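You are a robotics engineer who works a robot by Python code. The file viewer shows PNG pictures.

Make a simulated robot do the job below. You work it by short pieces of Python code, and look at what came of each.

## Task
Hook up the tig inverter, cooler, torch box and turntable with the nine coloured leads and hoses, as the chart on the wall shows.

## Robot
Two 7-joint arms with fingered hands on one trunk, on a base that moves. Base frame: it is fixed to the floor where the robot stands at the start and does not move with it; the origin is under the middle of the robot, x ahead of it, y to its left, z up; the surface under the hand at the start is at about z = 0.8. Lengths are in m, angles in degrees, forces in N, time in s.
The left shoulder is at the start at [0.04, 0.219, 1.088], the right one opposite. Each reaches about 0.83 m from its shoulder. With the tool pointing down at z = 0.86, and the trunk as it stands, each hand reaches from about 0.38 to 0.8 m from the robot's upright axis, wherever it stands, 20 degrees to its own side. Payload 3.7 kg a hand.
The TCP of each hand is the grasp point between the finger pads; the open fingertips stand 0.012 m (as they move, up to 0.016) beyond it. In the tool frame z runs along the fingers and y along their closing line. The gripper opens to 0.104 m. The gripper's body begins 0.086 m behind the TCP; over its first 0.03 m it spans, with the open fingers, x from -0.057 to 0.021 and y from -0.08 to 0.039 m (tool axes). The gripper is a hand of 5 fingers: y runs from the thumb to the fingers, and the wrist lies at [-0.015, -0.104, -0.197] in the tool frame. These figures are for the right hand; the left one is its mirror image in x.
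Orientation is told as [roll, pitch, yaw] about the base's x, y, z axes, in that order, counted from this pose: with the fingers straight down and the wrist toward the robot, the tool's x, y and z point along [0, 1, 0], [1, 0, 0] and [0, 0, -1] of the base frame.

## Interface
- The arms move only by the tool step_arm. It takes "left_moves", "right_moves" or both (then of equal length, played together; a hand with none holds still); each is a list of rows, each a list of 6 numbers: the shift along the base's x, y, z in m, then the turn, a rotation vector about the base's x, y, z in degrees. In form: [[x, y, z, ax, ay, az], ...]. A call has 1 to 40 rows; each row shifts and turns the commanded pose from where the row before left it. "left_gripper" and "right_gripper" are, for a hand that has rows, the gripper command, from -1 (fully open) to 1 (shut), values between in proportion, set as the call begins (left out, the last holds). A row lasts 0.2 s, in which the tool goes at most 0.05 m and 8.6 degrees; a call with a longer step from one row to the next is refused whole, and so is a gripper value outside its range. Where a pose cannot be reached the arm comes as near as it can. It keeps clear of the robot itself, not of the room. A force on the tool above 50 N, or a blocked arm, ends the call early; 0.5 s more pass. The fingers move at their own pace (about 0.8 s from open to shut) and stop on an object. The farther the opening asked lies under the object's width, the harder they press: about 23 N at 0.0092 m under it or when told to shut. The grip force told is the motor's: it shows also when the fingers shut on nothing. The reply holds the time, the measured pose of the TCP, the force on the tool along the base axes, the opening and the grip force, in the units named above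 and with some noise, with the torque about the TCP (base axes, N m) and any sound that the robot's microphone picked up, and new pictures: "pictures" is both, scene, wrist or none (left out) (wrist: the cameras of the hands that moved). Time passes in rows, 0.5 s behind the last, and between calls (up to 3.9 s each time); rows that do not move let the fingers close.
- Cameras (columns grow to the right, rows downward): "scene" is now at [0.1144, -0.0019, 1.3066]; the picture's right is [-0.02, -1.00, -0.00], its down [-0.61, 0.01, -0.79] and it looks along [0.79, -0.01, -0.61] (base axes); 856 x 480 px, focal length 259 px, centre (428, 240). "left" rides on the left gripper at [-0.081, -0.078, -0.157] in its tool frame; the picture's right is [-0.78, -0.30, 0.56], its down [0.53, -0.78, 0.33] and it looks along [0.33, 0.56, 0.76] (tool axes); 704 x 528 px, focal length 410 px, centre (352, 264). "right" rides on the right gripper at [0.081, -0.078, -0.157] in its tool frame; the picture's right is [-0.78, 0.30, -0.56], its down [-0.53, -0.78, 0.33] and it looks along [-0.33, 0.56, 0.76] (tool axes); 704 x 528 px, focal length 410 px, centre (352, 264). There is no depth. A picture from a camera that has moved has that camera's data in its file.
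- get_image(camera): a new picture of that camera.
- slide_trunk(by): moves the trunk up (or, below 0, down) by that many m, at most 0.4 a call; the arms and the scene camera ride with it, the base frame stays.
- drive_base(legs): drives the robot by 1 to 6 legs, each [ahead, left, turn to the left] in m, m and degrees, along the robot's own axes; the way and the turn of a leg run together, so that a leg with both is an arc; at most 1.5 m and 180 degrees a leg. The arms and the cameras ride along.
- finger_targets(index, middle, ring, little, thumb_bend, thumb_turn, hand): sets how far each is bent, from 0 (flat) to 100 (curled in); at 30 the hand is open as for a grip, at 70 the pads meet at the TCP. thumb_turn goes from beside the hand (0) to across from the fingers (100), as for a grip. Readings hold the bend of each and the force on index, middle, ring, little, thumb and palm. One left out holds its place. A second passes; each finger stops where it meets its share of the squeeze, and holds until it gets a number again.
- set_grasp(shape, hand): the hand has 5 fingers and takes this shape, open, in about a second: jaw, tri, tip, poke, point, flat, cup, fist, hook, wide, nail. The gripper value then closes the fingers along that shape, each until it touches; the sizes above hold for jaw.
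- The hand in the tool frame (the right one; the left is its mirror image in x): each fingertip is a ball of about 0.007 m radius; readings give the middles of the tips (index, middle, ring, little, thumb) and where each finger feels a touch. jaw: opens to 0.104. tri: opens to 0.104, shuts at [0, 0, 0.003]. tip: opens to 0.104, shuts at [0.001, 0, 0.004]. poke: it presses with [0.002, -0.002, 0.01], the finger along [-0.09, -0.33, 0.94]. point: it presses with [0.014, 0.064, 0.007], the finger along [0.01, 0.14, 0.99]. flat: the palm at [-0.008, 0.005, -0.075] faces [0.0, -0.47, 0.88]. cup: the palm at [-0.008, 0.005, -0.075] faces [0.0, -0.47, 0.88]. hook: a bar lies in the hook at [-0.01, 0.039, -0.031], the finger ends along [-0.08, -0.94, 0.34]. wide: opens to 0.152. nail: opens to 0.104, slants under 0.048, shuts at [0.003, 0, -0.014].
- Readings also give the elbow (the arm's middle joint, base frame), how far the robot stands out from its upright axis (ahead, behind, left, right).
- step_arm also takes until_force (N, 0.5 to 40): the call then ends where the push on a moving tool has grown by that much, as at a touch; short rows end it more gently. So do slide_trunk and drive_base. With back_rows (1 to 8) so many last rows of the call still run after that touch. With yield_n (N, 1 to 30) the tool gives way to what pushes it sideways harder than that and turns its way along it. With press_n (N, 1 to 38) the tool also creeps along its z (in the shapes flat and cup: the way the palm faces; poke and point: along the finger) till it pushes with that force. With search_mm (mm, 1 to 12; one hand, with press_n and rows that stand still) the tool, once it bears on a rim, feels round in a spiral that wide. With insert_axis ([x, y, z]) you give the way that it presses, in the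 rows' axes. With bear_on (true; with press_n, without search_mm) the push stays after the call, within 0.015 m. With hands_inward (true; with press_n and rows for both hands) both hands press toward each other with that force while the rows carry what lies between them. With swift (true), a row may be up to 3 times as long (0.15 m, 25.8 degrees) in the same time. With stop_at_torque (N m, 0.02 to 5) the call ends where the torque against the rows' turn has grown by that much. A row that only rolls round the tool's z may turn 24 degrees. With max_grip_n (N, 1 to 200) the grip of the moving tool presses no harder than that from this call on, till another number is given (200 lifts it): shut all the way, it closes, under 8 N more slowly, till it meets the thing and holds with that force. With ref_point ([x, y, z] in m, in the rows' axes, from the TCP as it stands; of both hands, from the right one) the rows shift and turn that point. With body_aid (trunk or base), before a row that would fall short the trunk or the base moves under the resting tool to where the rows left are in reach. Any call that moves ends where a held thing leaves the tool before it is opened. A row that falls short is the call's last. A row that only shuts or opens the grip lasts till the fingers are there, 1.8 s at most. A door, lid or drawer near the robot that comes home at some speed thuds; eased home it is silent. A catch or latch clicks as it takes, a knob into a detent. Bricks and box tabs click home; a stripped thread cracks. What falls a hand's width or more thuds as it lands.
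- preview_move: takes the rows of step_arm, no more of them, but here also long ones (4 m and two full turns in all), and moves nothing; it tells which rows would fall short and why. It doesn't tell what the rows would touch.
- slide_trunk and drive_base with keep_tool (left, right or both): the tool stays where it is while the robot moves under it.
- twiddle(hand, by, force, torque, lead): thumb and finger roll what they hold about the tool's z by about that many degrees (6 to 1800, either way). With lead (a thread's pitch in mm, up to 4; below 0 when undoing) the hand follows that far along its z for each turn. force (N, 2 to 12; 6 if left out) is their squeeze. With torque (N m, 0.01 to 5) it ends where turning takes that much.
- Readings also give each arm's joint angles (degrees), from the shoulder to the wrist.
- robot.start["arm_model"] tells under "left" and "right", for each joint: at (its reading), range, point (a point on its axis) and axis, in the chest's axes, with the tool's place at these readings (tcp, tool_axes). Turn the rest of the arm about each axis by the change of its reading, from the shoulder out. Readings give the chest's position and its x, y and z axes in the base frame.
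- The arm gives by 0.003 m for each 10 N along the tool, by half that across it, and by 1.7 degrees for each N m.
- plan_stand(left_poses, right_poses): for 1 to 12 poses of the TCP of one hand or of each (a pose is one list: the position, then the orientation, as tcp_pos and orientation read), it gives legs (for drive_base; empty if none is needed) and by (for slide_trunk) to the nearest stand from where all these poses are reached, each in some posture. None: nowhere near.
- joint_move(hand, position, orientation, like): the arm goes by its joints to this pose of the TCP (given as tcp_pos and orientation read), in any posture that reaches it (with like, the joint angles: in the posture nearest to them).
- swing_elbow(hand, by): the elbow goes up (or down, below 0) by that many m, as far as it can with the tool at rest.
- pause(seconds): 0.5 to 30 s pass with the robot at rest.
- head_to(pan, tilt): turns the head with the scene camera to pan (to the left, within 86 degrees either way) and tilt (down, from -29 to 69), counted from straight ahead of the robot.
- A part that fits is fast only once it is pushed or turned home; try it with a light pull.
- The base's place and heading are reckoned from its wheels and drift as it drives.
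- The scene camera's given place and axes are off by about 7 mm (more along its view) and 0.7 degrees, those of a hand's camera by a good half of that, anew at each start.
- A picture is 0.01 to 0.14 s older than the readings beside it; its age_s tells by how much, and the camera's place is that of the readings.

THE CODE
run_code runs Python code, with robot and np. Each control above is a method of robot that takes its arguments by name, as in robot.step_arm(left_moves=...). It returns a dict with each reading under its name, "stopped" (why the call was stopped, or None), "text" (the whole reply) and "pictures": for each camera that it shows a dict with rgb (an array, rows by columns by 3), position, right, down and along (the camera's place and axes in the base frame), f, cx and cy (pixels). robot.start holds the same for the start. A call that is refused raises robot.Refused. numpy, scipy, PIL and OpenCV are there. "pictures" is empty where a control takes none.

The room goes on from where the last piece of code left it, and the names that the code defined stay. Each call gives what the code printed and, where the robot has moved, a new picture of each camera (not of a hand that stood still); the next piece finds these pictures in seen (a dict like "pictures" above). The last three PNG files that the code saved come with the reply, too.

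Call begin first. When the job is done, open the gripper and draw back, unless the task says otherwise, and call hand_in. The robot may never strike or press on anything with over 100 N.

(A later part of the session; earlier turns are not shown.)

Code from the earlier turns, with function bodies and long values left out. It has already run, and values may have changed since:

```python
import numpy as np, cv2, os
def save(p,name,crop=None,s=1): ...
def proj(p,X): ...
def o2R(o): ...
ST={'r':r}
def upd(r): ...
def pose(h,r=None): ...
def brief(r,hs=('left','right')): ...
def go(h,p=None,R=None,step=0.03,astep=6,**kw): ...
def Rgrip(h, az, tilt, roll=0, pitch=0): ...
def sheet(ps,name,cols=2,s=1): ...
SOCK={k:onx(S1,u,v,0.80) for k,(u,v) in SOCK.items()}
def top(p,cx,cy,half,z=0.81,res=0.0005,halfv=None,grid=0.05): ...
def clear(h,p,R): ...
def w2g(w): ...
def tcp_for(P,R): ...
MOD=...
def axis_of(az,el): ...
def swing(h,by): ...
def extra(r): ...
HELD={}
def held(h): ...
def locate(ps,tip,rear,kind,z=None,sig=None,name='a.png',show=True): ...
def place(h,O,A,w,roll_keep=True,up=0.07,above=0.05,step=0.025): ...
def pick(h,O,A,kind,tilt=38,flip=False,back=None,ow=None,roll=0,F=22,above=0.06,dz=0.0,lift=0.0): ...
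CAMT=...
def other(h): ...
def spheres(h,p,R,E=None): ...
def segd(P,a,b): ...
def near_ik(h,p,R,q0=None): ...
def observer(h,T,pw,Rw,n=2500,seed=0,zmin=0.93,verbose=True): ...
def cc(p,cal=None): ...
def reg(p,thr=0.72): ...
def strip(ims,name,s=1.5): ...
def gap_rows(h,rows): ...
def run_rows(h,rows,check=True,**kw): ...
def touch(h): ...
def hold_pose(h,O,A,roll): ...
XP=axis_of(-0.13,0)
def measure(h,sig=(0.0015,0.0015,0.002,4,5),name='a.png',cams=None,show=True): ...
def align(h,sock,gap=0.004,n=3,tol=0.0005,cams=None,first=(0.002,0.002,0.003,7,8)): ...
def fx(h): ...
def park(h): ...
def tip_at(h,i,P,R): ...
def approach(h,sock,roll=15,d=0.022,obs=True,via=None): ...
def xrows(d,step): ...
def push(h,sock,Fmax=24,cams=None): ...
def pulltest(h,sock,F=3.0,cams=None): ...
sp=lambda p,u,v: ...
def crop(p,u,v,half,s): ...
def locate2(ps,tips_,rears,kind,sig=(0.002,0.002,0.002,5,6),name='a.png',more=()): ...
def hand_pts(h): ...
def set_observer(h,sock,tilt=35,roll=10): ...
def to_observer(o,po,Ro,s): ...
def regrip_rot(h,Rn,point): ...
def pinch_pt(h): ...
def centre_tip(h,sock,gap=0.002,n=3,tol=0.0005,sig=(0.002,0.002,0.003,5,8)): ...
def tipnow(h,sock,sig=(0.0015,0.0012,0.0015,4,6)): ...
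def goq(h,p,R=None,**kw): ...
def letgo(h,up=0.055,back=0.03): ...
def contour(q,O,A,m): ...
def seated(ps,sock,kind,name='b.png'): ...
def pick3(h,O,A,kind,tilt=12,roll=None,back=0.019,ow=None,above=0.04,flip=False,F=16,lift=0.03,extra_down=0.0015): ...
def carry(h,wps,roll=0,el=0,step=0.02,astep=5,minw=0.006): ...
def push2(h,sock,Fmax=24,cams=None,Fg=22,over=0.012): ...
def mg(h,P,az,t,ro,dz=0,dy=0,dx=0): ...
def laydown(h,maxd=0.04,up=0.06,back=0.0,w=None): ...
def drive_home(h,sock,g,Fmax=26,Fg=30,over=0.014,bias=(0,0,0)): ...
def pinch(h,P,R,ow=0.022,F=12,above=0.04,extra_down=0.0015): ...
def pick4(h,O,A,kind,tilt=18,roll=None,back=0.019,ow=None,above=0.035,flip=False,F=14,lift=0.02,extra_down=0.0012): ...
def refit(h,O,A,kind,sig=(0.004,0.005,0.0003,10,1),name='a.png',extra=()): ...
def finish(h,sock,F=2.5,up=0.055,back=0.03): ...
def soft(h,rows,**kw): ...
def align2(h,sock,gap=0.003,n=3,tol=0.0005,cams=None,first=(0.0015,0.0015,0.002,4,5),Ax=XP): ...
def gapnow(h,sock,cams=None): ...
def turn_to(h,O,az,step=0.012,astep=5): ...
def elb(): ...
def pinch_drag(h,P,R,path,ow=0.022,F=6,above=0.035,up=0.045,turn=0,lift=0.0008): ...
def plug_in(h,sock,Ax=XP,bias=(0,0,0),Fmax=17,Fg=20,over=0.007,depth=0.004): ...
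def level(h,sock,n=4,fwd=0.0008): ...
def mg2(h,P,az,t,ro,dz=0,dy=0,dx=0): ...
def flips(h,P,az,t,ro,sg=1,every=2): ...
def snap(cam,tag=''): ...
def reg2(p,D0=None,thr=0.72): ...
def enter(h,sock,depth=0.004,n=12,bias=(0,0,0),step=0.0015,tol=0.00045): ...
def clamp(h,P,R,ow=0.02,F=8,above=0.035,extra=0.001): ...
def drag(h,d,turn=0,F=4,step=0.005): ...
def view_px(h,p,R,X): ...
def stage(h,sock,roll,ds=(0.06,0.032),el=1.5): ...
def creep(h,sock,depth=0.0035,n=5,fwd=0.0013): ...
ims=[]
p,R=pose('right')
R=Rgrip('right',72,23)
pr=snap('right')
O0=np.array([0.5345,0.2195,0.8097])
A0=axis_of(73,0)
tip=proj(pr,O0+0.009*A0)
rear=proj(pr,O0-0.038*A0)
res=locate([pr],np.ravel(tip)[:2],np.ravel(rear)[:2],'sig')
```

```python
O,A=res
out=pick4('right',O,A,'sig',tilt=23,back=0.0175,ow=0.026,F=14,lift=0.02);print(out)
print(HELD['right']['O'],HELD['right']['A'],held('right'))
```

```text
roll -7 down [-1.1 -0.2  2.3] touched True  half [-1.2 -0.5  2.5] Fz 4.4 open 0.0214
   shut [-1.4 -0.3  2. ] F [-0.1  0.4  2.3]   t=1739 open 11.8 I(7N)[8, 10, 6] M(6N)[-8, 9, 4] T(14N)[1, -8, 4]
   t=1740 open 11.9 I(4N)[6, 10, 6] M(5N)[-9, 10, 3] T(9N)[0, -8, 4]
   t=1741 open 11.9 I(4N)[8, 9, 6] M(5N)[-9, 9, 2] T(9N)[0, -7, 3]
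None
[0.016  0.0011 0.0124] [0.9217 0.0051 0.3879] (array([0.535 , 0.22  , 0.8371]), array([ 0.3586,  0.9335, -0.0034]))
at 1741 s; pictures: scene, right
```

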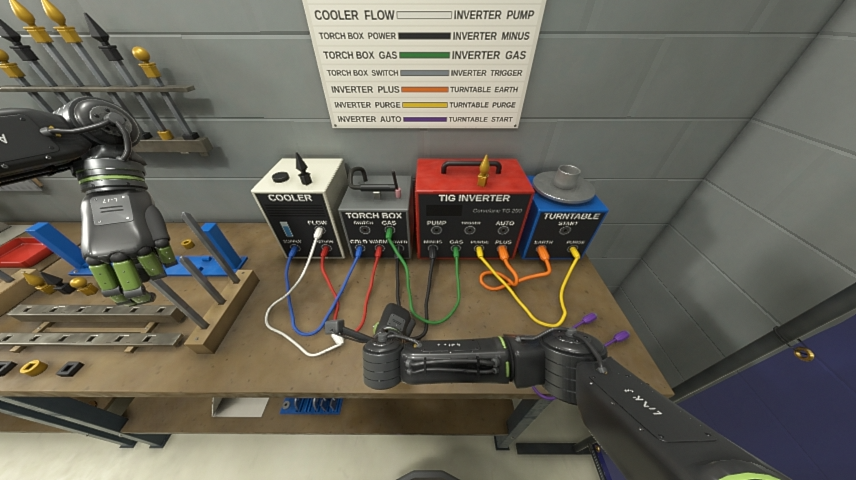

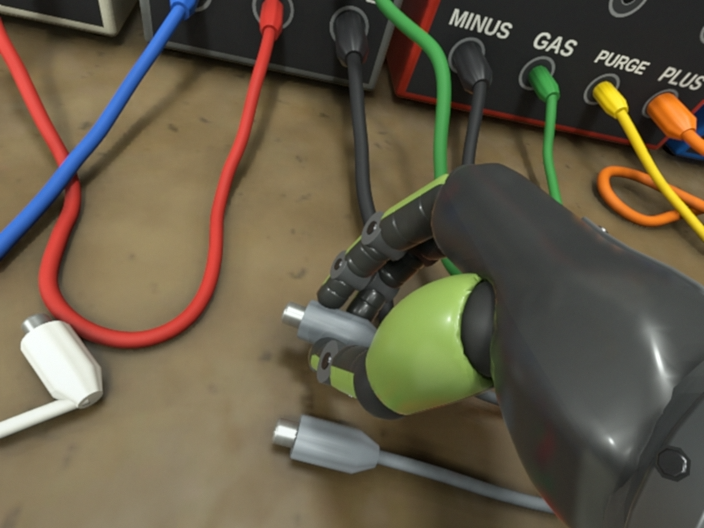

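```python
measure('right',cams=['right'],sig=(0.003,0.002,0.003,6,8))
carry('right',[(0.535,0.205,0.885,66),(0.57,0.16,0.915,52)],roll=5)
carry('right',[(0.63,0.07,0.93,32),(0.68,0.0,0.935,14)],roll=12)
save(snap('scene'),'b.png',s=1.5)
```

```text
at [0.535 0.205 0.885] 66 F [ 0.4  0.3 -0.4]   t=1743 open 11.8 I(4N)[7, 8, 7] M(6N)[-10, 9, 4] T(9N)[-2, -9, 4]
  at [0.57  0.16  0.915] 52 F [ 1.   0.1 -0.5]   t=1744 open 11.7 I(4N)[6, 8, 6] M(6N)[-8, 8, 3] T(9N)[-1, -9, 4]
  at [0.63 0.07 0.93] 32 F [-0.2 -0.2  0.8]   t=1745 open 11.7 I(3N)[8, 8, 6] M(6N)[-10, 8, 3] T(9N)[-1, -8, 4]
  at [0.68  0.    0.935] 14 F [-1.  -0.1  0. ]   t=1747 open 11.7 I(4N)[7, 7, 6] M(6N)[-8, 9, 3] T(9N)[-1, -8, 4]
at 1747 s; pictures: scene, right, a.png, b.png
```

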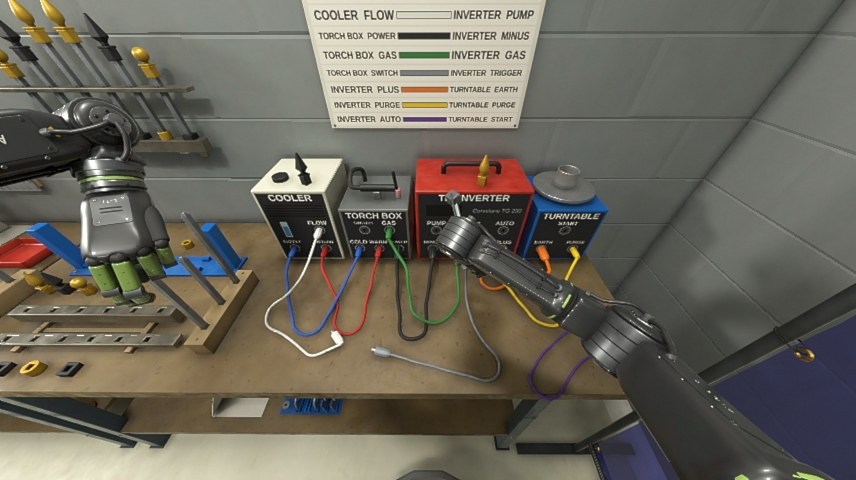

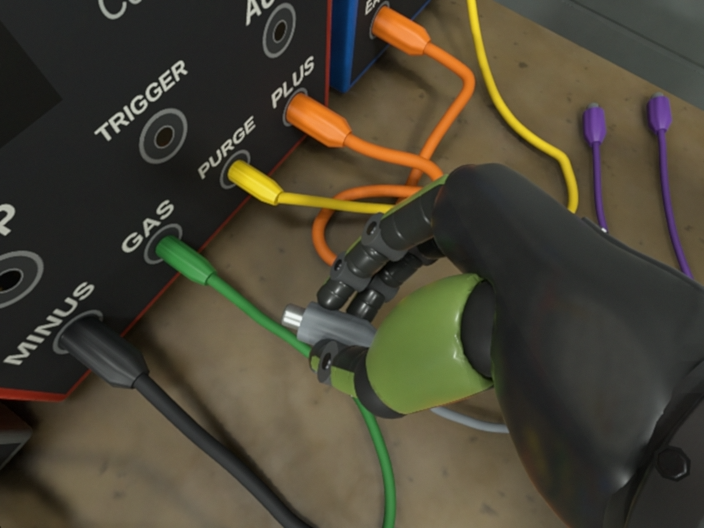

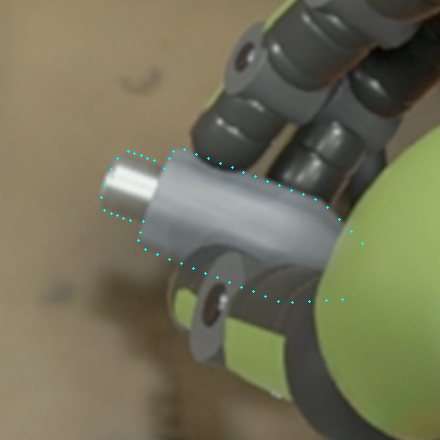

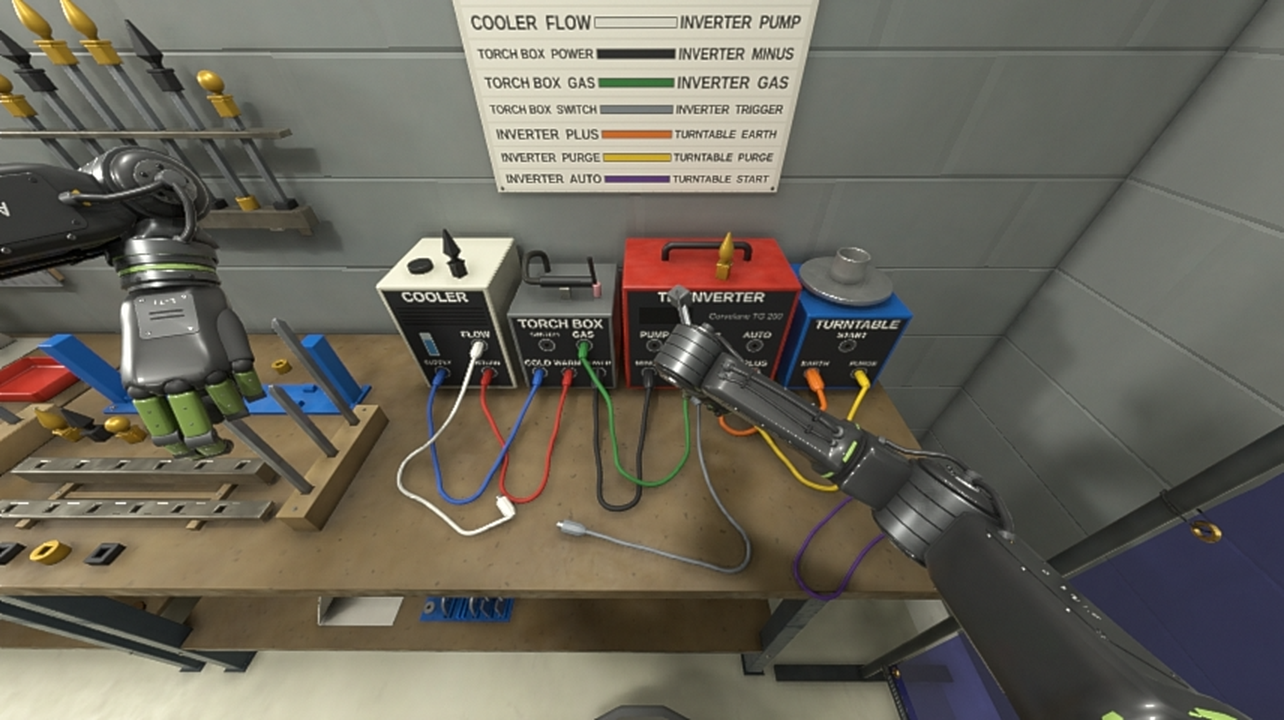

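```python
pw,Rw=hold_pose('right',SOCK['TRIG']-0.03*XP,XP,15)
print(near_ik('right',pw,Rw))
for seed in (0,1):
    try:
        po,Ro=observer('left',SOCK['TRIG']-0.02*XP,pw,Rw,seed=seed,zmin=0.97);print(near_ik('left',po,Ro),view_px('left',po,Ro,SOCK['TRIG']))
    except Exception as e: print(e)
for z in (0.97,1.0,1.02):
  for o in ([30,-48,-82],[23,-60,-72]):
    p=np.array([0.71,0.21,z]);Rr=o2R(o);print(z,o,near_ik('left',p,Rr)[:2],view_px('left',p,Rr,SOCK['TRIG']),clear('left',p,Rr)[:1])
```

```text
(np.float64(23.020290006363723), array([ 71.4146,  11.614 , -72.7233,  59.6337,  34.7659, -91.9797, 145.2187]), array([ 0.4213, -0.1716,  1.1286]))
observer [0.7158 0.0975 0.9813] [ 26. -56. -92.] dist 0.33 angle 70 gap 0.06 margin 45
(np.float64(45.77715549969383), array([ 66.8707,  22.7772, -89.9137,  47.794 ,  16.4232,  50.6471,  42.4595]), array([0.3959, 0.4156, 1.1044])) ((np.float64(433.58949991294156), np.float64(349.10409780445207)), np.float64(0.34570464013297103))
observer [0.7086 0.1132 0.9945] [  7. -58. -82.] dist 0.36 angle 66 gap 0.07 margin 35
(np.float64(35.13965650491673), array([ 55.2919,  13.6013, -39.083 ,  37.1397, -43.2298,  67.47  ,  77.4738]), array([0.3845, 0.3736, 1.0581])) ((np.float64(409.98541701041165), np.float64(369.4335979972868)), np.float64(0.3688187791074588))
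0.97 [30, -48, -82] (np.float64(64.57384215906941), array([ 61.1447,  41.5738, -80.5796,  67.7382,   7.9193,  35.1781,  40.8183])) ((np.float64(475.61701501836296), np.float64(223.30603865520027)), np.float64(0.42863212660546945)) [(np.float64(0.0654), 'curl', 'torchbox')]
0.97 [23, -60, -72] (np.float64(63.303305587014705), array([ 56.6011,  40.3033, -80.1415,  66.1803,  27.4528,  39.6675,  29.2147])) ((np.float64(528.0840553946754), np.float64(248.26759875807574)), np.float64(0.42104759750301346)) [(np.float64(0.0646), 'curl', 'torchbox')]
1.0 [30, -48, -82] (np.float64(66.5152063499635), array([ 63.8988,  43.6996, -80.4848,  71.8313,   5.9411,  32.5447,  45.0374])) ((np.float64(500.876327295018), np.float64(241.01511035066105)), np.float64(0.4325046556459984)) [(np.float64(0.0772), 'curl', 'torchbox')]
1.0 [23, -60, -72] (np.float64(65.84510781111226), array([ 59.0715,  42.8451, -79.9026,  71.1264,  27.581 ,  36.029 ,  30.8528])) ((np.float64(552.485281832001), np.float64(271.3905033579663)), np.float64(0.4237885661879185)) [(np.float64(0.0762), 'curl', 'torchbox')]
1.02 [30, -48, -82] (np.float64(66.52131339791349), array([ 65.8693,  44.914 , -80.4787,  74.1484,   4.3819,  31.0365,  48.1862])) ((np.float64(517.8953457312233), np.float64(252.94698776569575)), np.float64(0.4362301436253503)) [(np.float64(0.0853), 'curl', 'torchbox')]
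1.02 [23, -60, -72] (np.float64(67.20507642380657), array([ 60.8608,  44.3208, -79.7949,  73.9726,  27.5078,  33.7862,  32.2382])) ((np.float64(569.1839787079768), np.float64(287.2143954806608)), np.float64(0.4267940310725474)) [(np.float64(0.0836), 'curl', 'torchbox')]
at 1747 s; pictures: none, as the robot has not moved
```

```python
Ro=o2R([28,-52,-88])
go('left',np.array([0.56,0.36,1.08]),o2R([10,-25,-110]),quiet=True)
go('left',np.array([0.712,0.175,1.0]),Ro,quiet=True);brief(ST['r'])
carry('right',[(0.715,-0.033,0.935,0)],roll=15)
c=stage('right','TRIG',15)
```

```text
left pos [0.7119 0.1749 1.0003] ori [ 28.5 -51.9 -88.3] F [-0.1  0.8  1. ] T [ 0.02 -0.02 -0.03] open 0.0337 gf 0.1 elb [0.37 0.48 1.14] q [73, 37, -97, 62, 22, 45, 39]
right pos [ 0.6599 -0.0032  0.9401] ori [ 27.1  12.2 -75. ] F [0.8 0.4 0. ] T [-0.01 -0.   -0.01] open 0.0118 gf 9.9 elb [ 0.38 -0.2   1.06] q [57, 17, -61, 90, 21, -105, 137]
  at [ 0.715 -0.033  0.935] 0 F [ 0.5 -0.2  0.1]   t=1752 open 11.8 I(4N)[7, 8, 6] M(6N)[-8, 9, 3] T(9N)[-2, -9, 4]
   sock-tip mm [54.1 -3.6  3.6] [ 0.4 -1.6] 0.394
    [(['PUMP', 'TRIG', 'AUTO', 'IGAS'], array([ 0.9, -0.2, -0.1, -0.2,  0.8,  0.9])), (['PUMP', 'TRIG', 'AUTO'], array([ 0.6,  0.3, -1.2,  0.2,  1.5, -0.1]))]
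   sock-tip mm [22.3 -0.6 -1.1] [-0.1  1.8] 0.464
    [(['TRIG', 'AUTO', 'IGAS'], array([ 0.3,  0.1, -0.6, -0.1,  1.2,  0.5])), (['PUMP', 'TRIG'], array([ 0.6,  0.3, -1.2,  0.3,  1.5, -0.1]))]
   t=1754 open 11.8 I(4N)[7, 9, 6] M(6N)[-9, 9, 3] T(9N)[-1, -9, 5]
   in hand [ 0.0121 -0.0018  0.0146] [0.867  0.0213 0.4979]
    [(np.float64(0.0151), 'index', 'inverter'), (np.float64(0.0195), 'thenar', 'inverter'), (np.float64(0.028), 'thenar', 'inverter')]
at 1754 s; pictures: scene, right, left, a.png
```

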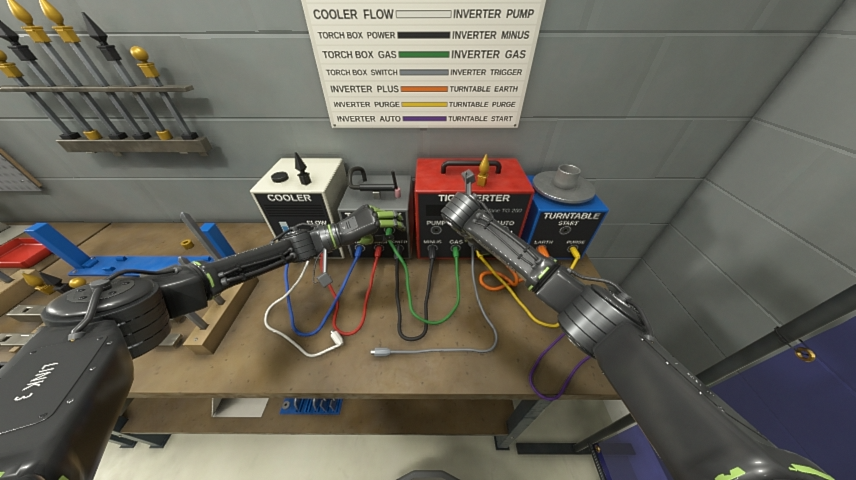

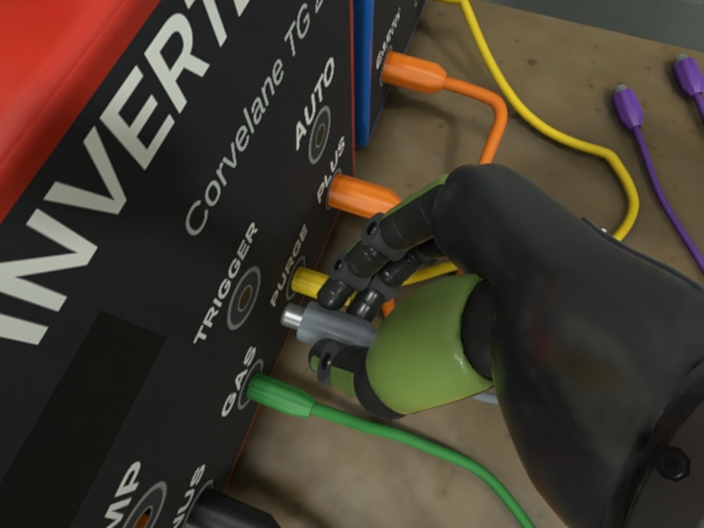

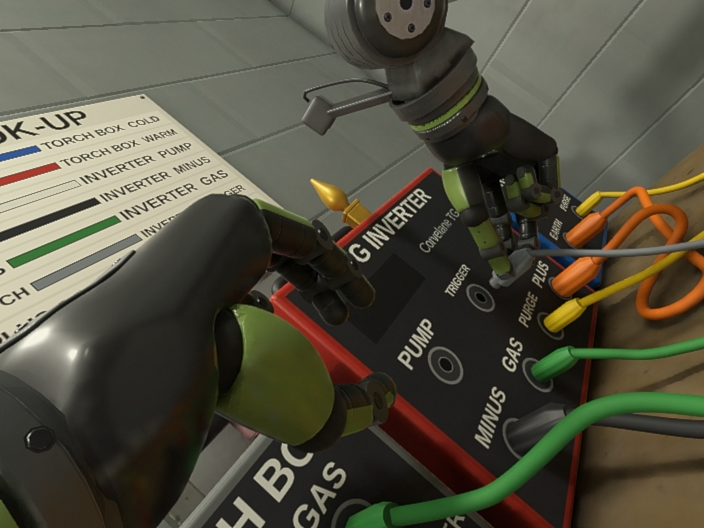

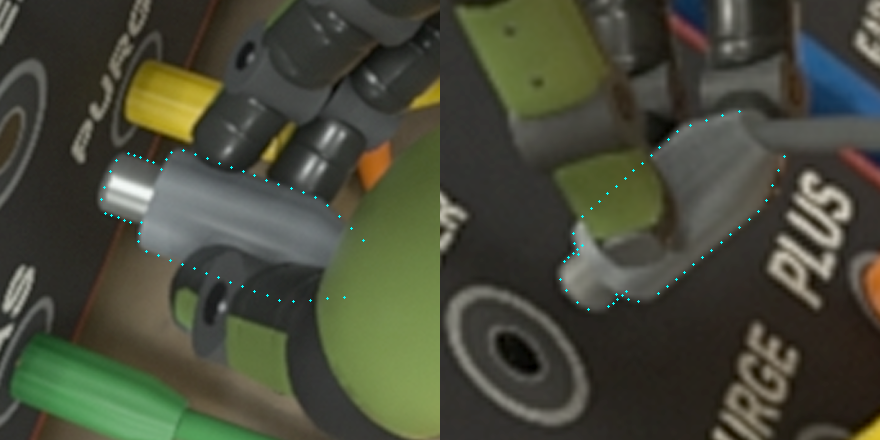

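```python
ok=plug_in('right','TRIG',Ax=axis_of(0,0.5),depth=0.003,Fmax=16);print(ok)
```

```text
tip err mm [18.3 -0.6 -1.1] az,el [-0.1  1.7] score 0.461
   tip err mm [ 0.7  0.2 -0.2] az,el [0.2 1.3] score 0.448
   tip [ 4.7  0.2 -0.2] [-0.   1.4] F [ 0.2  0.  -0.2] 0.444 [2, 1]
   tip [2.  0.2 0.3] [-0.3  1.1] F [ 0.6 -0.4 -0.8] 0.417 [1, 1]
   tip [-0.1 -0.1 -0.2] [0.1 1.3] F [-0.2  0.1  1.1] 0.427 [1, 1]
   tip [-0.8 -0.3 -0.2] [0.6 1.5] F [-2.2 -0.2 -0.7] 0.407 [1, 1]
   tip [-1.9  0.7  0.6] [-0.2  1.1] F [-3.5  0.  -0.6] 0.397 [1, 1]
   gap [6.7 0.4 0.3] [0.6 2.2] grip off [0.  0.6 0.9] F [-3.5  0.  -0.6] 0.42
   gap [ 5.8 -0.1 -0. ] [1.6 1.8] grip off [0.  0.4 0.5] F [-5.8  0.4  0.3] 0.428
   t=1759 open 12.5 I(5N)[7, 7, 6] M(8N)[-8, 10, 4] T(13N)[-1, -9, 4]
    [(np.float64(0.0233), 'index', 'inverter')]
   +3.0 F [-9.5 -1.2  1.4]   t=1760 open 11.7 I(8N)[8, 8, 6] M(9N)[-9, 10, 3] T(17N)[-1, -9, 4]
  >> heard: snap
   +6.0 F [-8.3 -1.   2.4]   t=1760 open 11.3 I(9N)[7, 9, 6] M(11N)[-8, 9, 3] T(18N)[-2, -8, 4]
   face gap mm [ 1.  -2.4 -0.3] [ 1.4 -0.6] score 0.361
   snap True
   pull [2.9 0.5 0.9]
   TRIG seated: gap mm [ 0.8 -0.2 -0.2] [-0.   0.3] 0.596
True
at 1768 s; pictures: scene, right, a.png, b.png
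```

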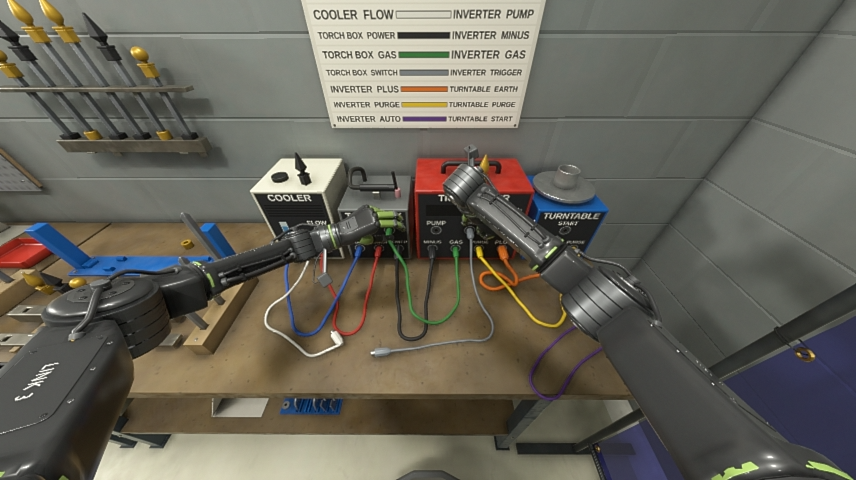

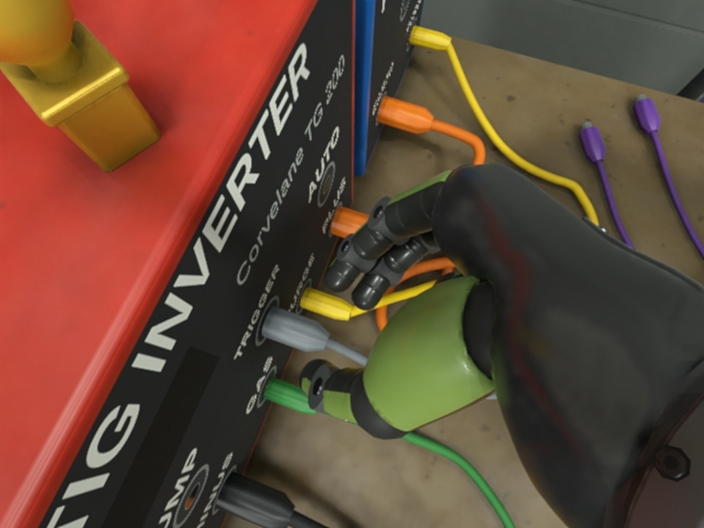

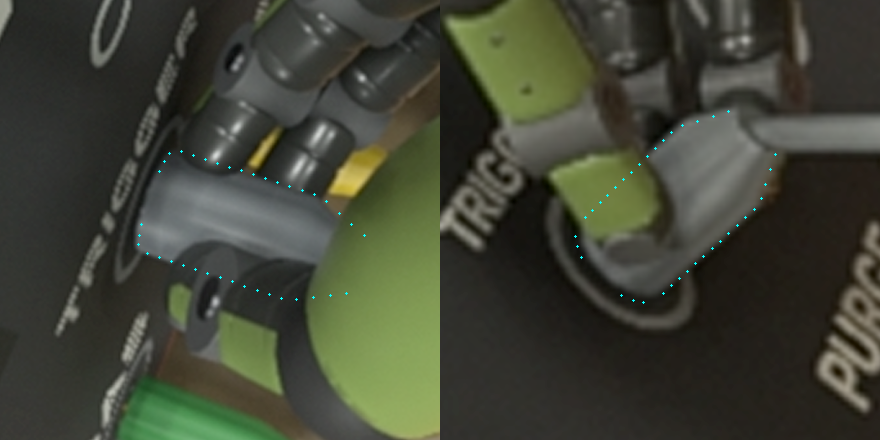

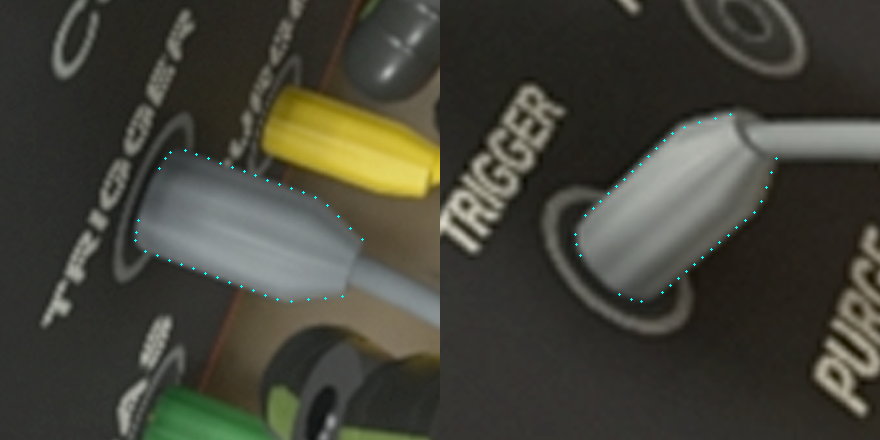

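```python
p,R=pose('right');go('right',p+[-0.04,-0.05,0.0],R,quiet=True)
pr=snap('right');pl=snap('left')
seated([pr,pl],'IGAS','ggas',name='a.png')
seated([pr,pl],'MINUS','power',name='c.png')
go('right',np.array([0.60,-0.16,1.02]),Rgrip('right',30,25),quiet=True)
ps=snap('scene');save(top(ps,0.56,0.2,0.3,res=0.0006,halfv=0.18),'b.png')
```

```text
IGAS seated: gap mm [ 1.5 -0.2 -0.2] [-0.9 -0.2] 0.685
   MINUS seated: gap mm [-0.3  1.2 -1.5] [-5.2  6.3] 0.301
at 1771 s; pictures: scene, right, a.png, c.png, b.png
```

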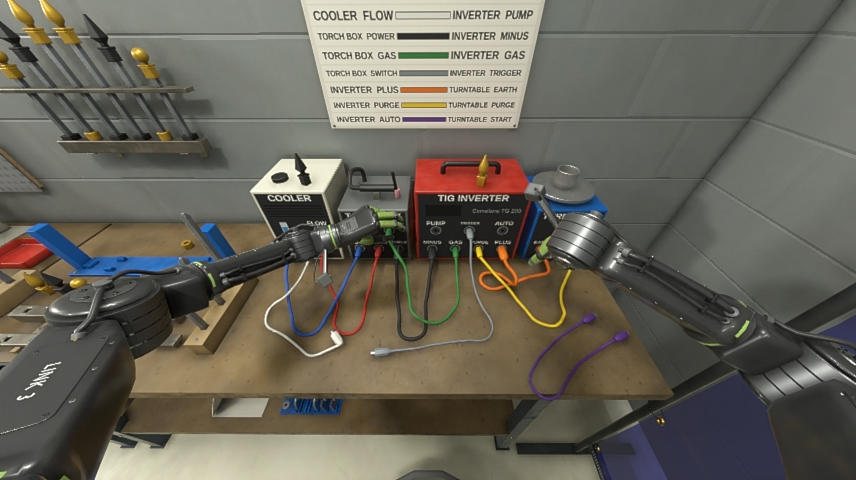

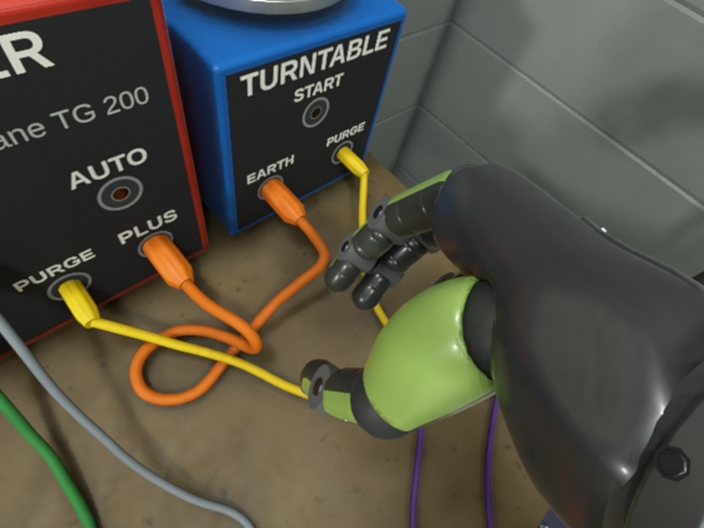

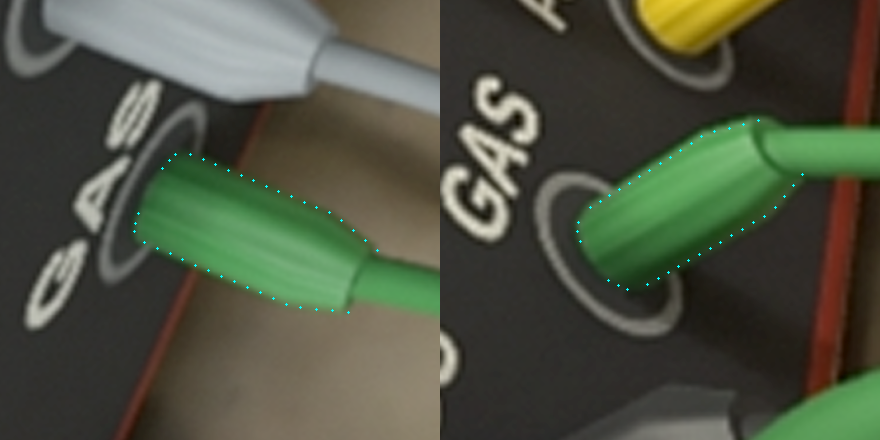

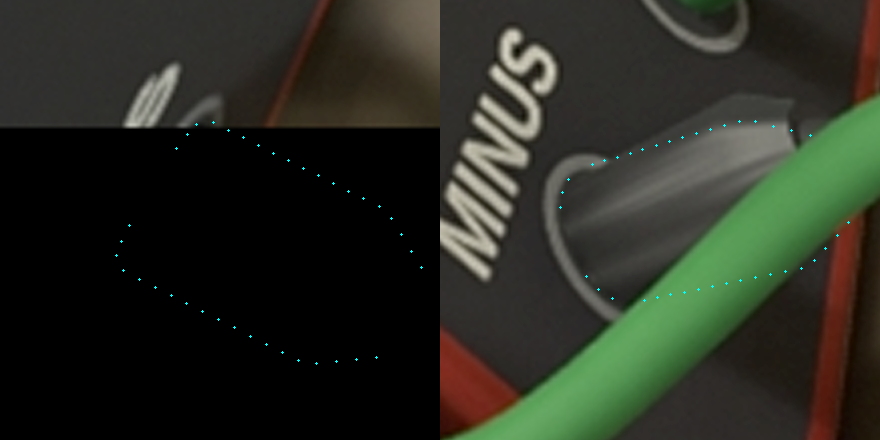

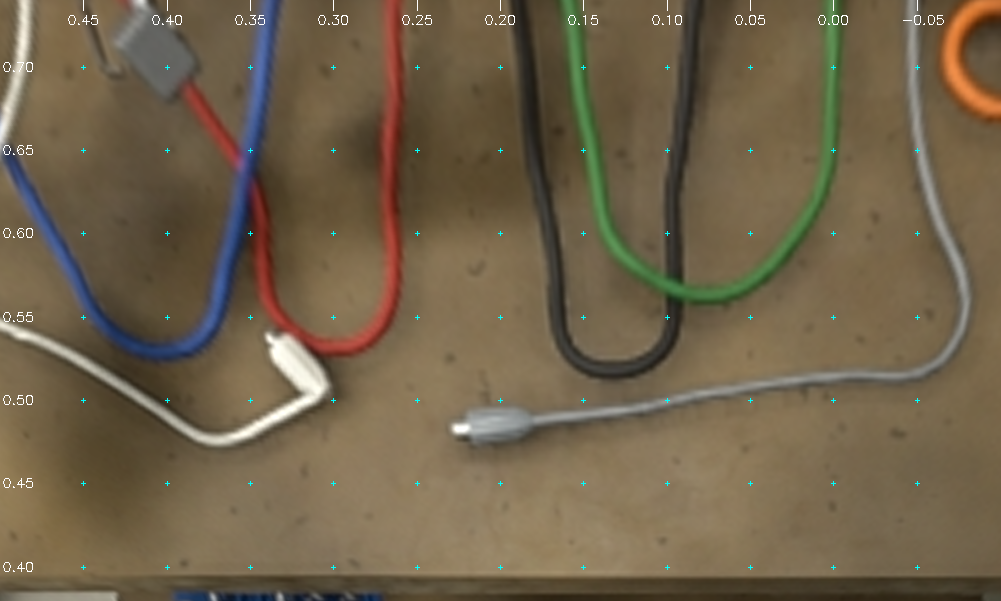

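```python
R=Rgrip('left',95,23)
P=np.array([0.4845,0.202,0.81])
print(near_ik('left',tcp_for(P,R),R))
go('left',np.array([0.60,0.22,1.03]),o2R([5,-25,-130]),quiet=True)
go('left',tcp_for(P+[0,-0.045,0.065],R),R,g=w2g(0.026),quiet=True);brief(ST['r'])
pl=snap('left')
O0=np.array([0.483,0.219,0.8097]);A0=axis_of(95,0)
def loc(p,O0,A0,kind='sig',L=0.038):
    tip=proj(p,O0+MOD[kind]['Lp']*A0);rear=proj(p,O0-L*A0);return locate([p],np.ravel(tip)[:2],np.ravel(rear)[:2],kind)
res=loc(pl,O0,A0)
```

```text
(np.float64(19.18743686659917), array([  77.3827,    1.8426, -120.8628,   52.931 ,  -61.6623,   95.8126,   59.8778]), array([0.4281, 0.303 , 1.1436]))
left pos [0.4852 0.1567 0.8787] ori [ -23.    -0.1 -175. ] F [-0.3 -0.2 -0.3] T [0.01 0.   0.  ] open 0.0257 gf 0.0 elb [0.43 0.28 1.19] q [87, -2, -123, 57, -51, 98, 64]
right pos [ 0.5988 -0.1618  1.0201] ori [ 24.7   0.3 -60. ] F [-0.  -0.3 -1.3] T [ 0.01 -0.01  0.  ] open 0.0342 gf 0.1 elb [ 0.31 -0.35  1.11] q [57, 49, -55, 119, 30, -104, 117]
plug [0.4858 0.2172 0.8097] [96.7  0.1] score 0.562
at 1778 s; pictures: scene, left, a.png
```

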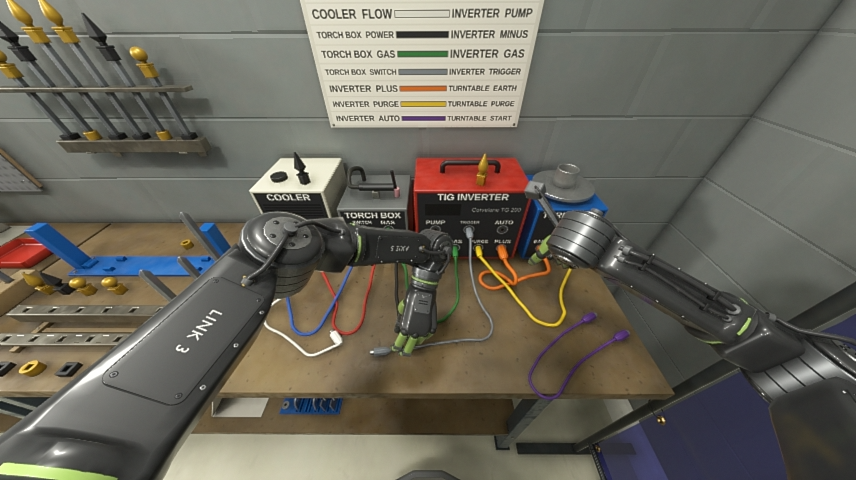

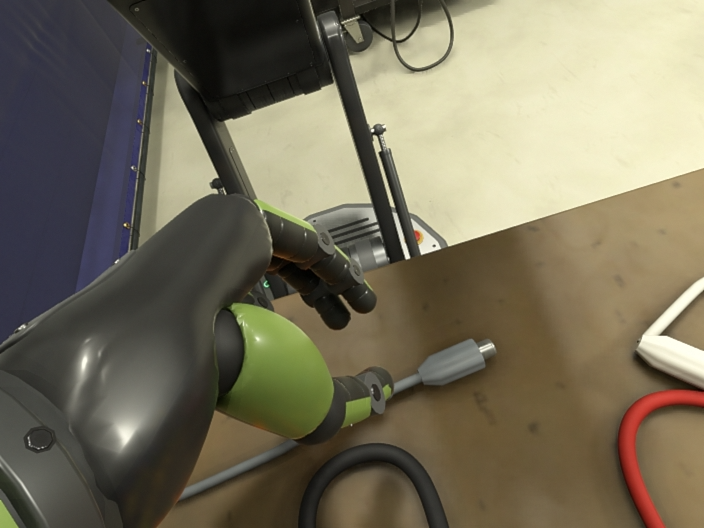

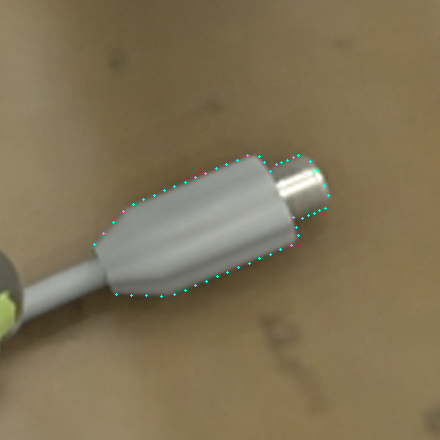

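```python
O,A=res
pick4('left',O,A,'sig',tilt=22,back=0.0175,ow=0.026,F=14,lift=0.02)
measure('left',cams=['left'],sig=(0.003,0.002,0.003,6,8))
print(HELD['left']['O'],HELD['left']['A'],held('left'))
for ro in (0,10,15,20,25):
    pw,Rw=hold_pose('left',SOCK['SWITCH'],XP,ro);print(ro,near_ik('left',pw,Rw)[:2],clear('left',pw,Rw)[:2])
```

```text
roll -7 down [-0.9  0.7  2.2] touched True  half [-1.2 -0.2  2.3] Fz 2.7 open 0.0232
   shut [-1.3  0.1  2.2] F [0.5 0.  1.1]   t=1785 open 14.0 I(7N)[-8, 9, 6] M(6N)[9, 8, 3] T(14N)[0, -9, 3]
   t=1786 open 13.1 I(6N)[-8, 9, 6] M(7N)[8, 8, 3] T(13N)[0, -10, 3]
   t=1788 open 13.1 I(6N)[-8, 8, 6] M(7N)[8, 8, 4] T(13N)[0, -11, 3]
[-0.0155 -0.0014  0.0137] [-0.9139  0.0041  0.4058] (array([0.4846, 0.2183, 0.8361]), array([-0.1209,  0.9922, -0.0314]))
0 (np.float64(28.349122333816922), array([  83.1086,    5.3491, -102.2181,   38.7002, -127.5231,   83.1945,  -40.9508])) [(np.float64(0.0169), 'index', 'torchbox'), (np.float64(0.0185), 'thenar', 'torchbox')]
10 (np.float64(34.293242553899404), array([  82.2705,   11.5634,  -94.4793,   44.4273, -126.1007,   80.7068,  -41.3216])) [(np.float64(0.0169), 'index', 'torchbox'), (np.float64(0.0185), 'thenar', 'torchbox')]
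15 (np.float64(37.159817537514186), array([  83.2764,   14.1598,  -95.5683,   46.4177, -120.8767,   77.6036,  -40.9675])) [(np.float64(0.0169), 'index', 'torchbox'), (np.float64(0.0185), 'thenar', 'torchbox')]
20 (np.float64(39.57233700317488), array([  84.1544,   16.5723,  -96.7033,   47.9167, -115.6196,   74.2416,  -41.0855])) [(np.float64(0.0169), 'index', 'torchbox'), (np.float64(0.0185), 'thenar', 'torchbox')]
25 (np.float64(41.79983742263204), array([  84.8906,   18.7998,  -97.8787,   48.9594, -110.2519,   70.7141,  -41.7271])) [(np.float64(0.0169), 'index', 'torchbox'), (np.float64(0.0185), 'thenar', 'torchbox')]
at 1787 s; pictures: scene, left, a.png
```

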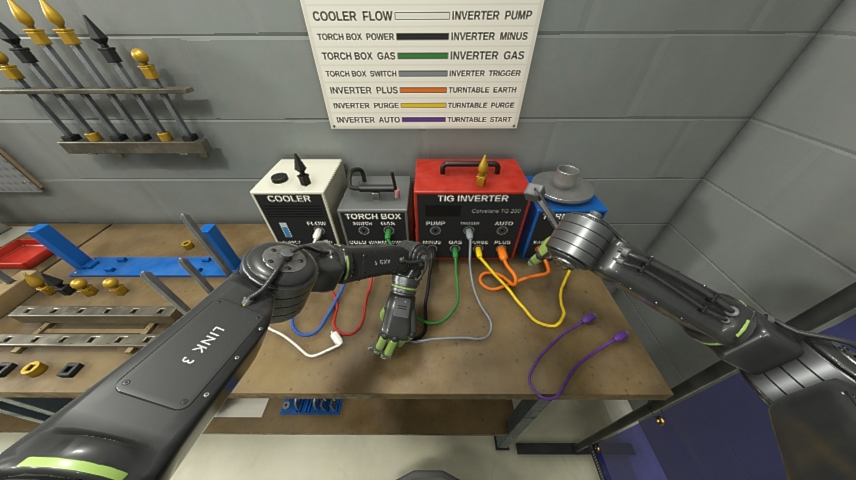

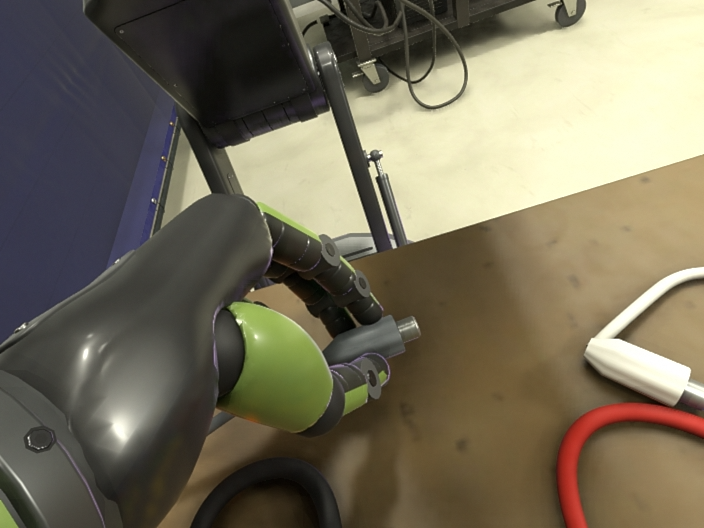

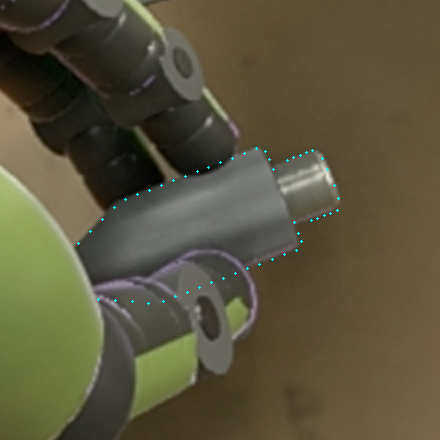

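```python
carry('left',[(0.49,0.215,0.89,92),(0.525,0.235,0.94,75)],roll=0)
carry('left',[(0.595,0.265,0.95,50),(0.665,0.285,0.945,22),(0.71,0.285,0.937,3)],roll=10)
brief(ST['r'])
pw,Rw=hold_pose('left',SOCK['SWITCH']-0.03*XP,XP,10)
for y in (0.08,0.05,0.02):
    p=np.array([0.70,y,1.0]);Rr=o2R([-26,-53,80]);m,q,E=near_ik('right',p,Rr);C2,R2=spheres('right',p,Rr,E);_,qw,Ew=near_ik('left',pw,Rw);C,Rs=spheres('left',pw,Rw,Ew)
    print(y,round(m),view_px('right',p,Rr,SOCK['SWITCH']),clear('right',p,Rr)[:1],(np.linalg.norm(C[:,None]-C2[None],axis=2)-Rs[:,None]-R2[None]).min())
save(snap('scene'),'a.png',s=1.5)
```

```text
at [0.49  0.215 0.89 ] 92 F [ 0.7  1.  -0.8]   t=1788 open 12.0 I(6N)[-8, 8, 6] M(7N)[8, 8, 3] T(13N)[0, -10, 3]
  at [0.525 0.235 0.94 ] 75 F [ 0.1  0.2 -0.7]   t=1790 open 11.3 I(6N)[-9, 7, 7] M(7N)[8, 8, 3] T(13N)[0, -10, 5]
  at [0.595 0.265 0.95 ] 50 F [ 0.   0.4 -1. ]   t=1791 open 11.3 I(6N)[-9, 8, 6] M(7N)[8, 8, 3] T(13N)[0, -10, 4]
  at [0.665 0.285 0.945] 22 F [-0.1 -0.1  0.4]   t=1793 open 11.8 I(6N)[-9, 8, 6] M(7N)[8, 7, 3] T(13N)[-1, -10, 4]
  at [0.71  0.285 0.937] 3 F [ 0.1 -0.3 -1.2]   t=1794 open 11.8 I(6N)[-8, 6, 6] M(7N)[8, 7, 3] T(13N)[-2, -10, 4]
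left pos [0.6896 0.2868 0.9444] ori [-23.8  10.3  92.9] F [ 0.1 -0.3 -1.2] T [-0.01 -0.01  0.03] open 0.0118 gf 13.5 elb [0.42 0.4  1.27] q [100, 20, -125, 78, -106, 77, -14]
right pos [ 0.5988 -0.1625  1.0197] ori [ 24.7   0.3 -60. ] F [-0.6 -0.2  0.6] T [-0.04 -0.02  0.02] open 0.0342 gf 0.0 elb [ 0.31 -0.35  1.11] q [57, 49, -55, 119, 30, -104, 117]
0.08 43 ((np.float64(214.25045843937784), np.float64(290.5149909064874)), np.float64(0.40710703883643007)) [(np.float64(0.0694), 'curl', 'inverter')] 0.08415465306315835
0.05 42 ((np.float64(203.65377222073758), np.float64(273.46183479030344)), np.float64(0.43034152119085295)) [(np.float64(0.0694), 'curl', 'inverter')] 0.10943964532646351
0.02 45 ((np.float64(194.02600877526297), np.float64(257.9679577708483)), np.float64(0.4543847244531026)) [(np.float64(0.0694), 'curl', 'inverter')] 0.13596978989718847
at 1794 s; pictures: scene, left, a.png
```

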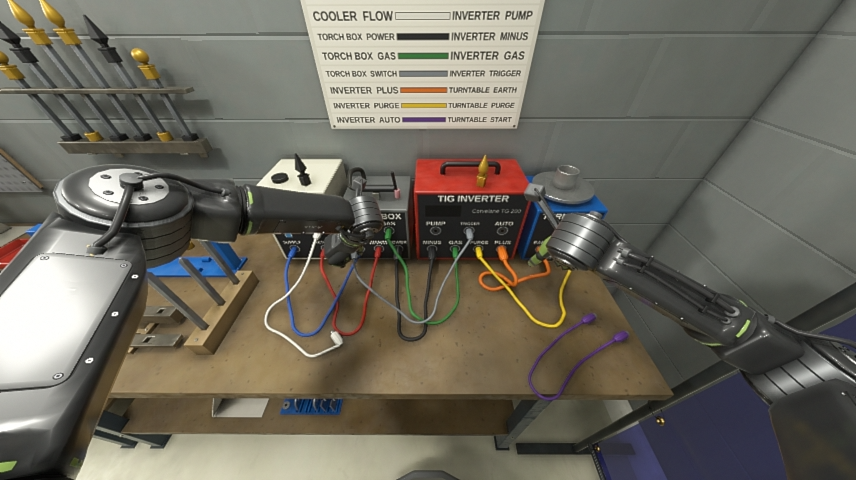

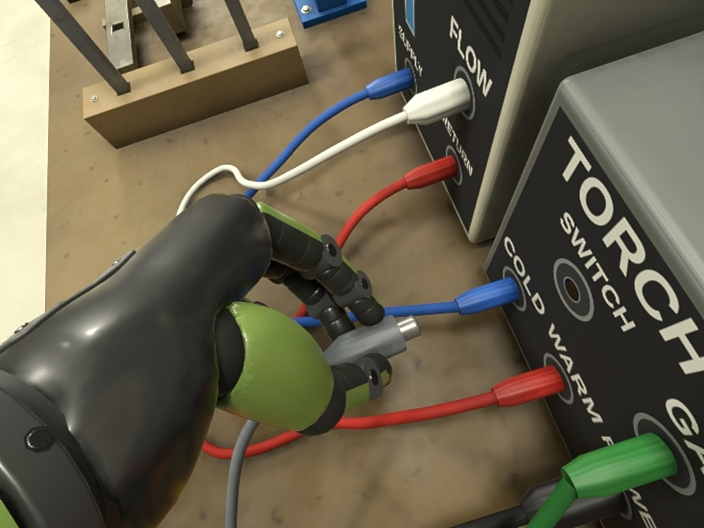

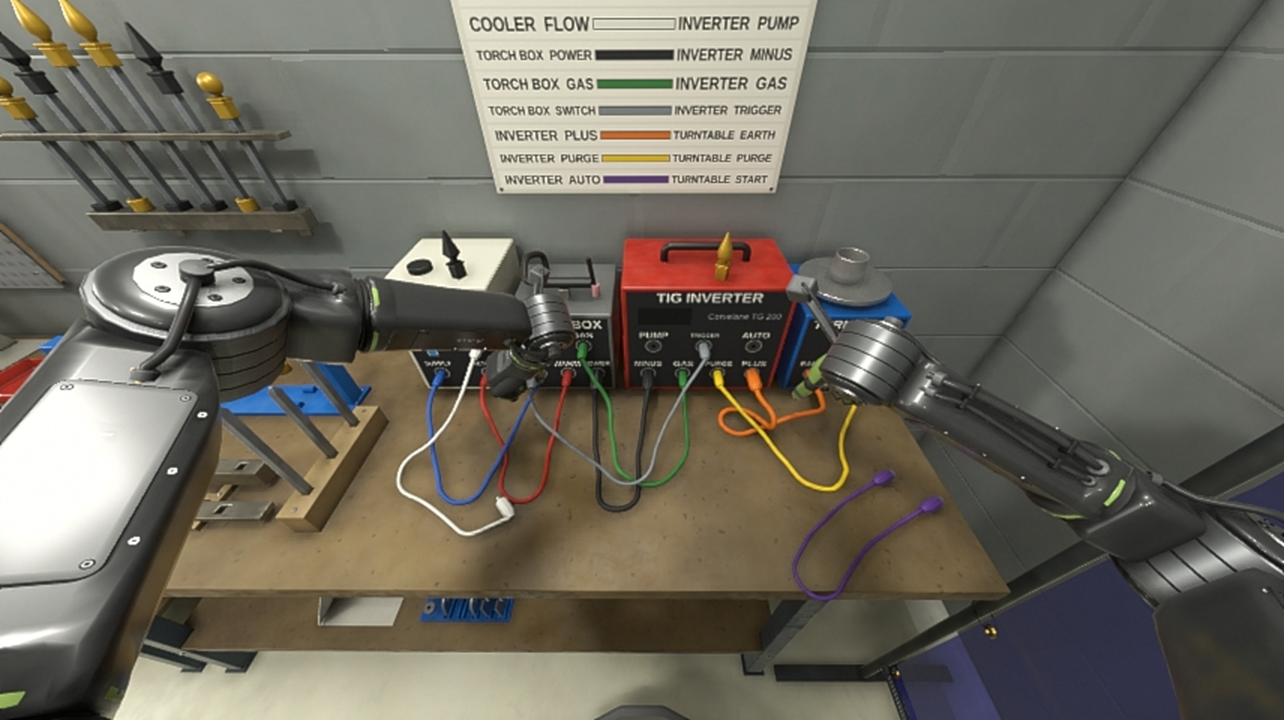

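```python
Ro=o2R([-26,-53,80]);po=np.array([0.70,0.07,1.005]);print('cam',po+Ro@CAMT['right'][0])
go('right',np.array([0.58,-0.08,1.05]),o2R([0,-20,15]),quiet=True);print(ST['r']['right_joint_angles'] if 'right_joint_angles' in ST['r'] else '')
go('right',np.array([0.66,0.0,1.03]),o2R([-20,-45,65]),quiet=True)
go('right',po,Ro,quiet=True);brief(ST['r'])
c=stage('left','SWITCH',10)
```

```text
cam [ 0.5377 -0.0347  1.0063]

left pos [0.6897 0.2872 0.9444] ori [-23.8  10.3  92.9] F [-0.7 -1.2 -0.9] T [-0.   -0.04  0.02] open 0.012 gf 13.5 elb [0.42 0.4  1.27] q [102, 20, -126, 79, -104, 76, -14]
right pos [0.7014 0.0702 1.0035] ori [-25.3 -52.9  79.6] F [-0.5 -0.1  0.2] T [-0.02  0.06  0.03] open 0.0342 gf 0.1 elb [ 0.36 -0.3   1.11] q [65, 35, -85, 75, 23, 24, 33]
   sock-tip mm [50.6 -2.6  3.4] [ 1.2 -4.2] 0.448
    [(['SWITCH'], array([-1.4, -1.3,  0.4,  0.4, -0.5, -0.1])), (['SWITCH', 'PUMP'], array([-0.3,  0.1, -0.9,  0. , -0.6,  0. ]))]
   sock-tip mm [23.3  0.4  0.7] [ 1.  -0.5] 0.406
    [(['SWITCH'], array([-0.8, -1.5,  0.3,  0.5, -0.2, -0.2])), (['SWITCH', 'PUMP'], array([-0.4,  0.2, -0.9, -0.1, -0.7, -0. ]))]
   t=1805 open 10.9 I(5N)[-9, 6, 6] M(7N)[9, 7, 3] T(12N)[1, -10, 4]
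   in hand [-0.0131  0.0002  0.0149] [-0.8543  0.0676  0.5153]
    [(np.float64(0.0143), 'index', 'torchbox'), (np.float64(0.0229), 'thenar', 'torchbox'), (np.float64(0.029), 'palm', 'torchbox')]
at 1805 s; pictures: scene, right, left, a.png
```

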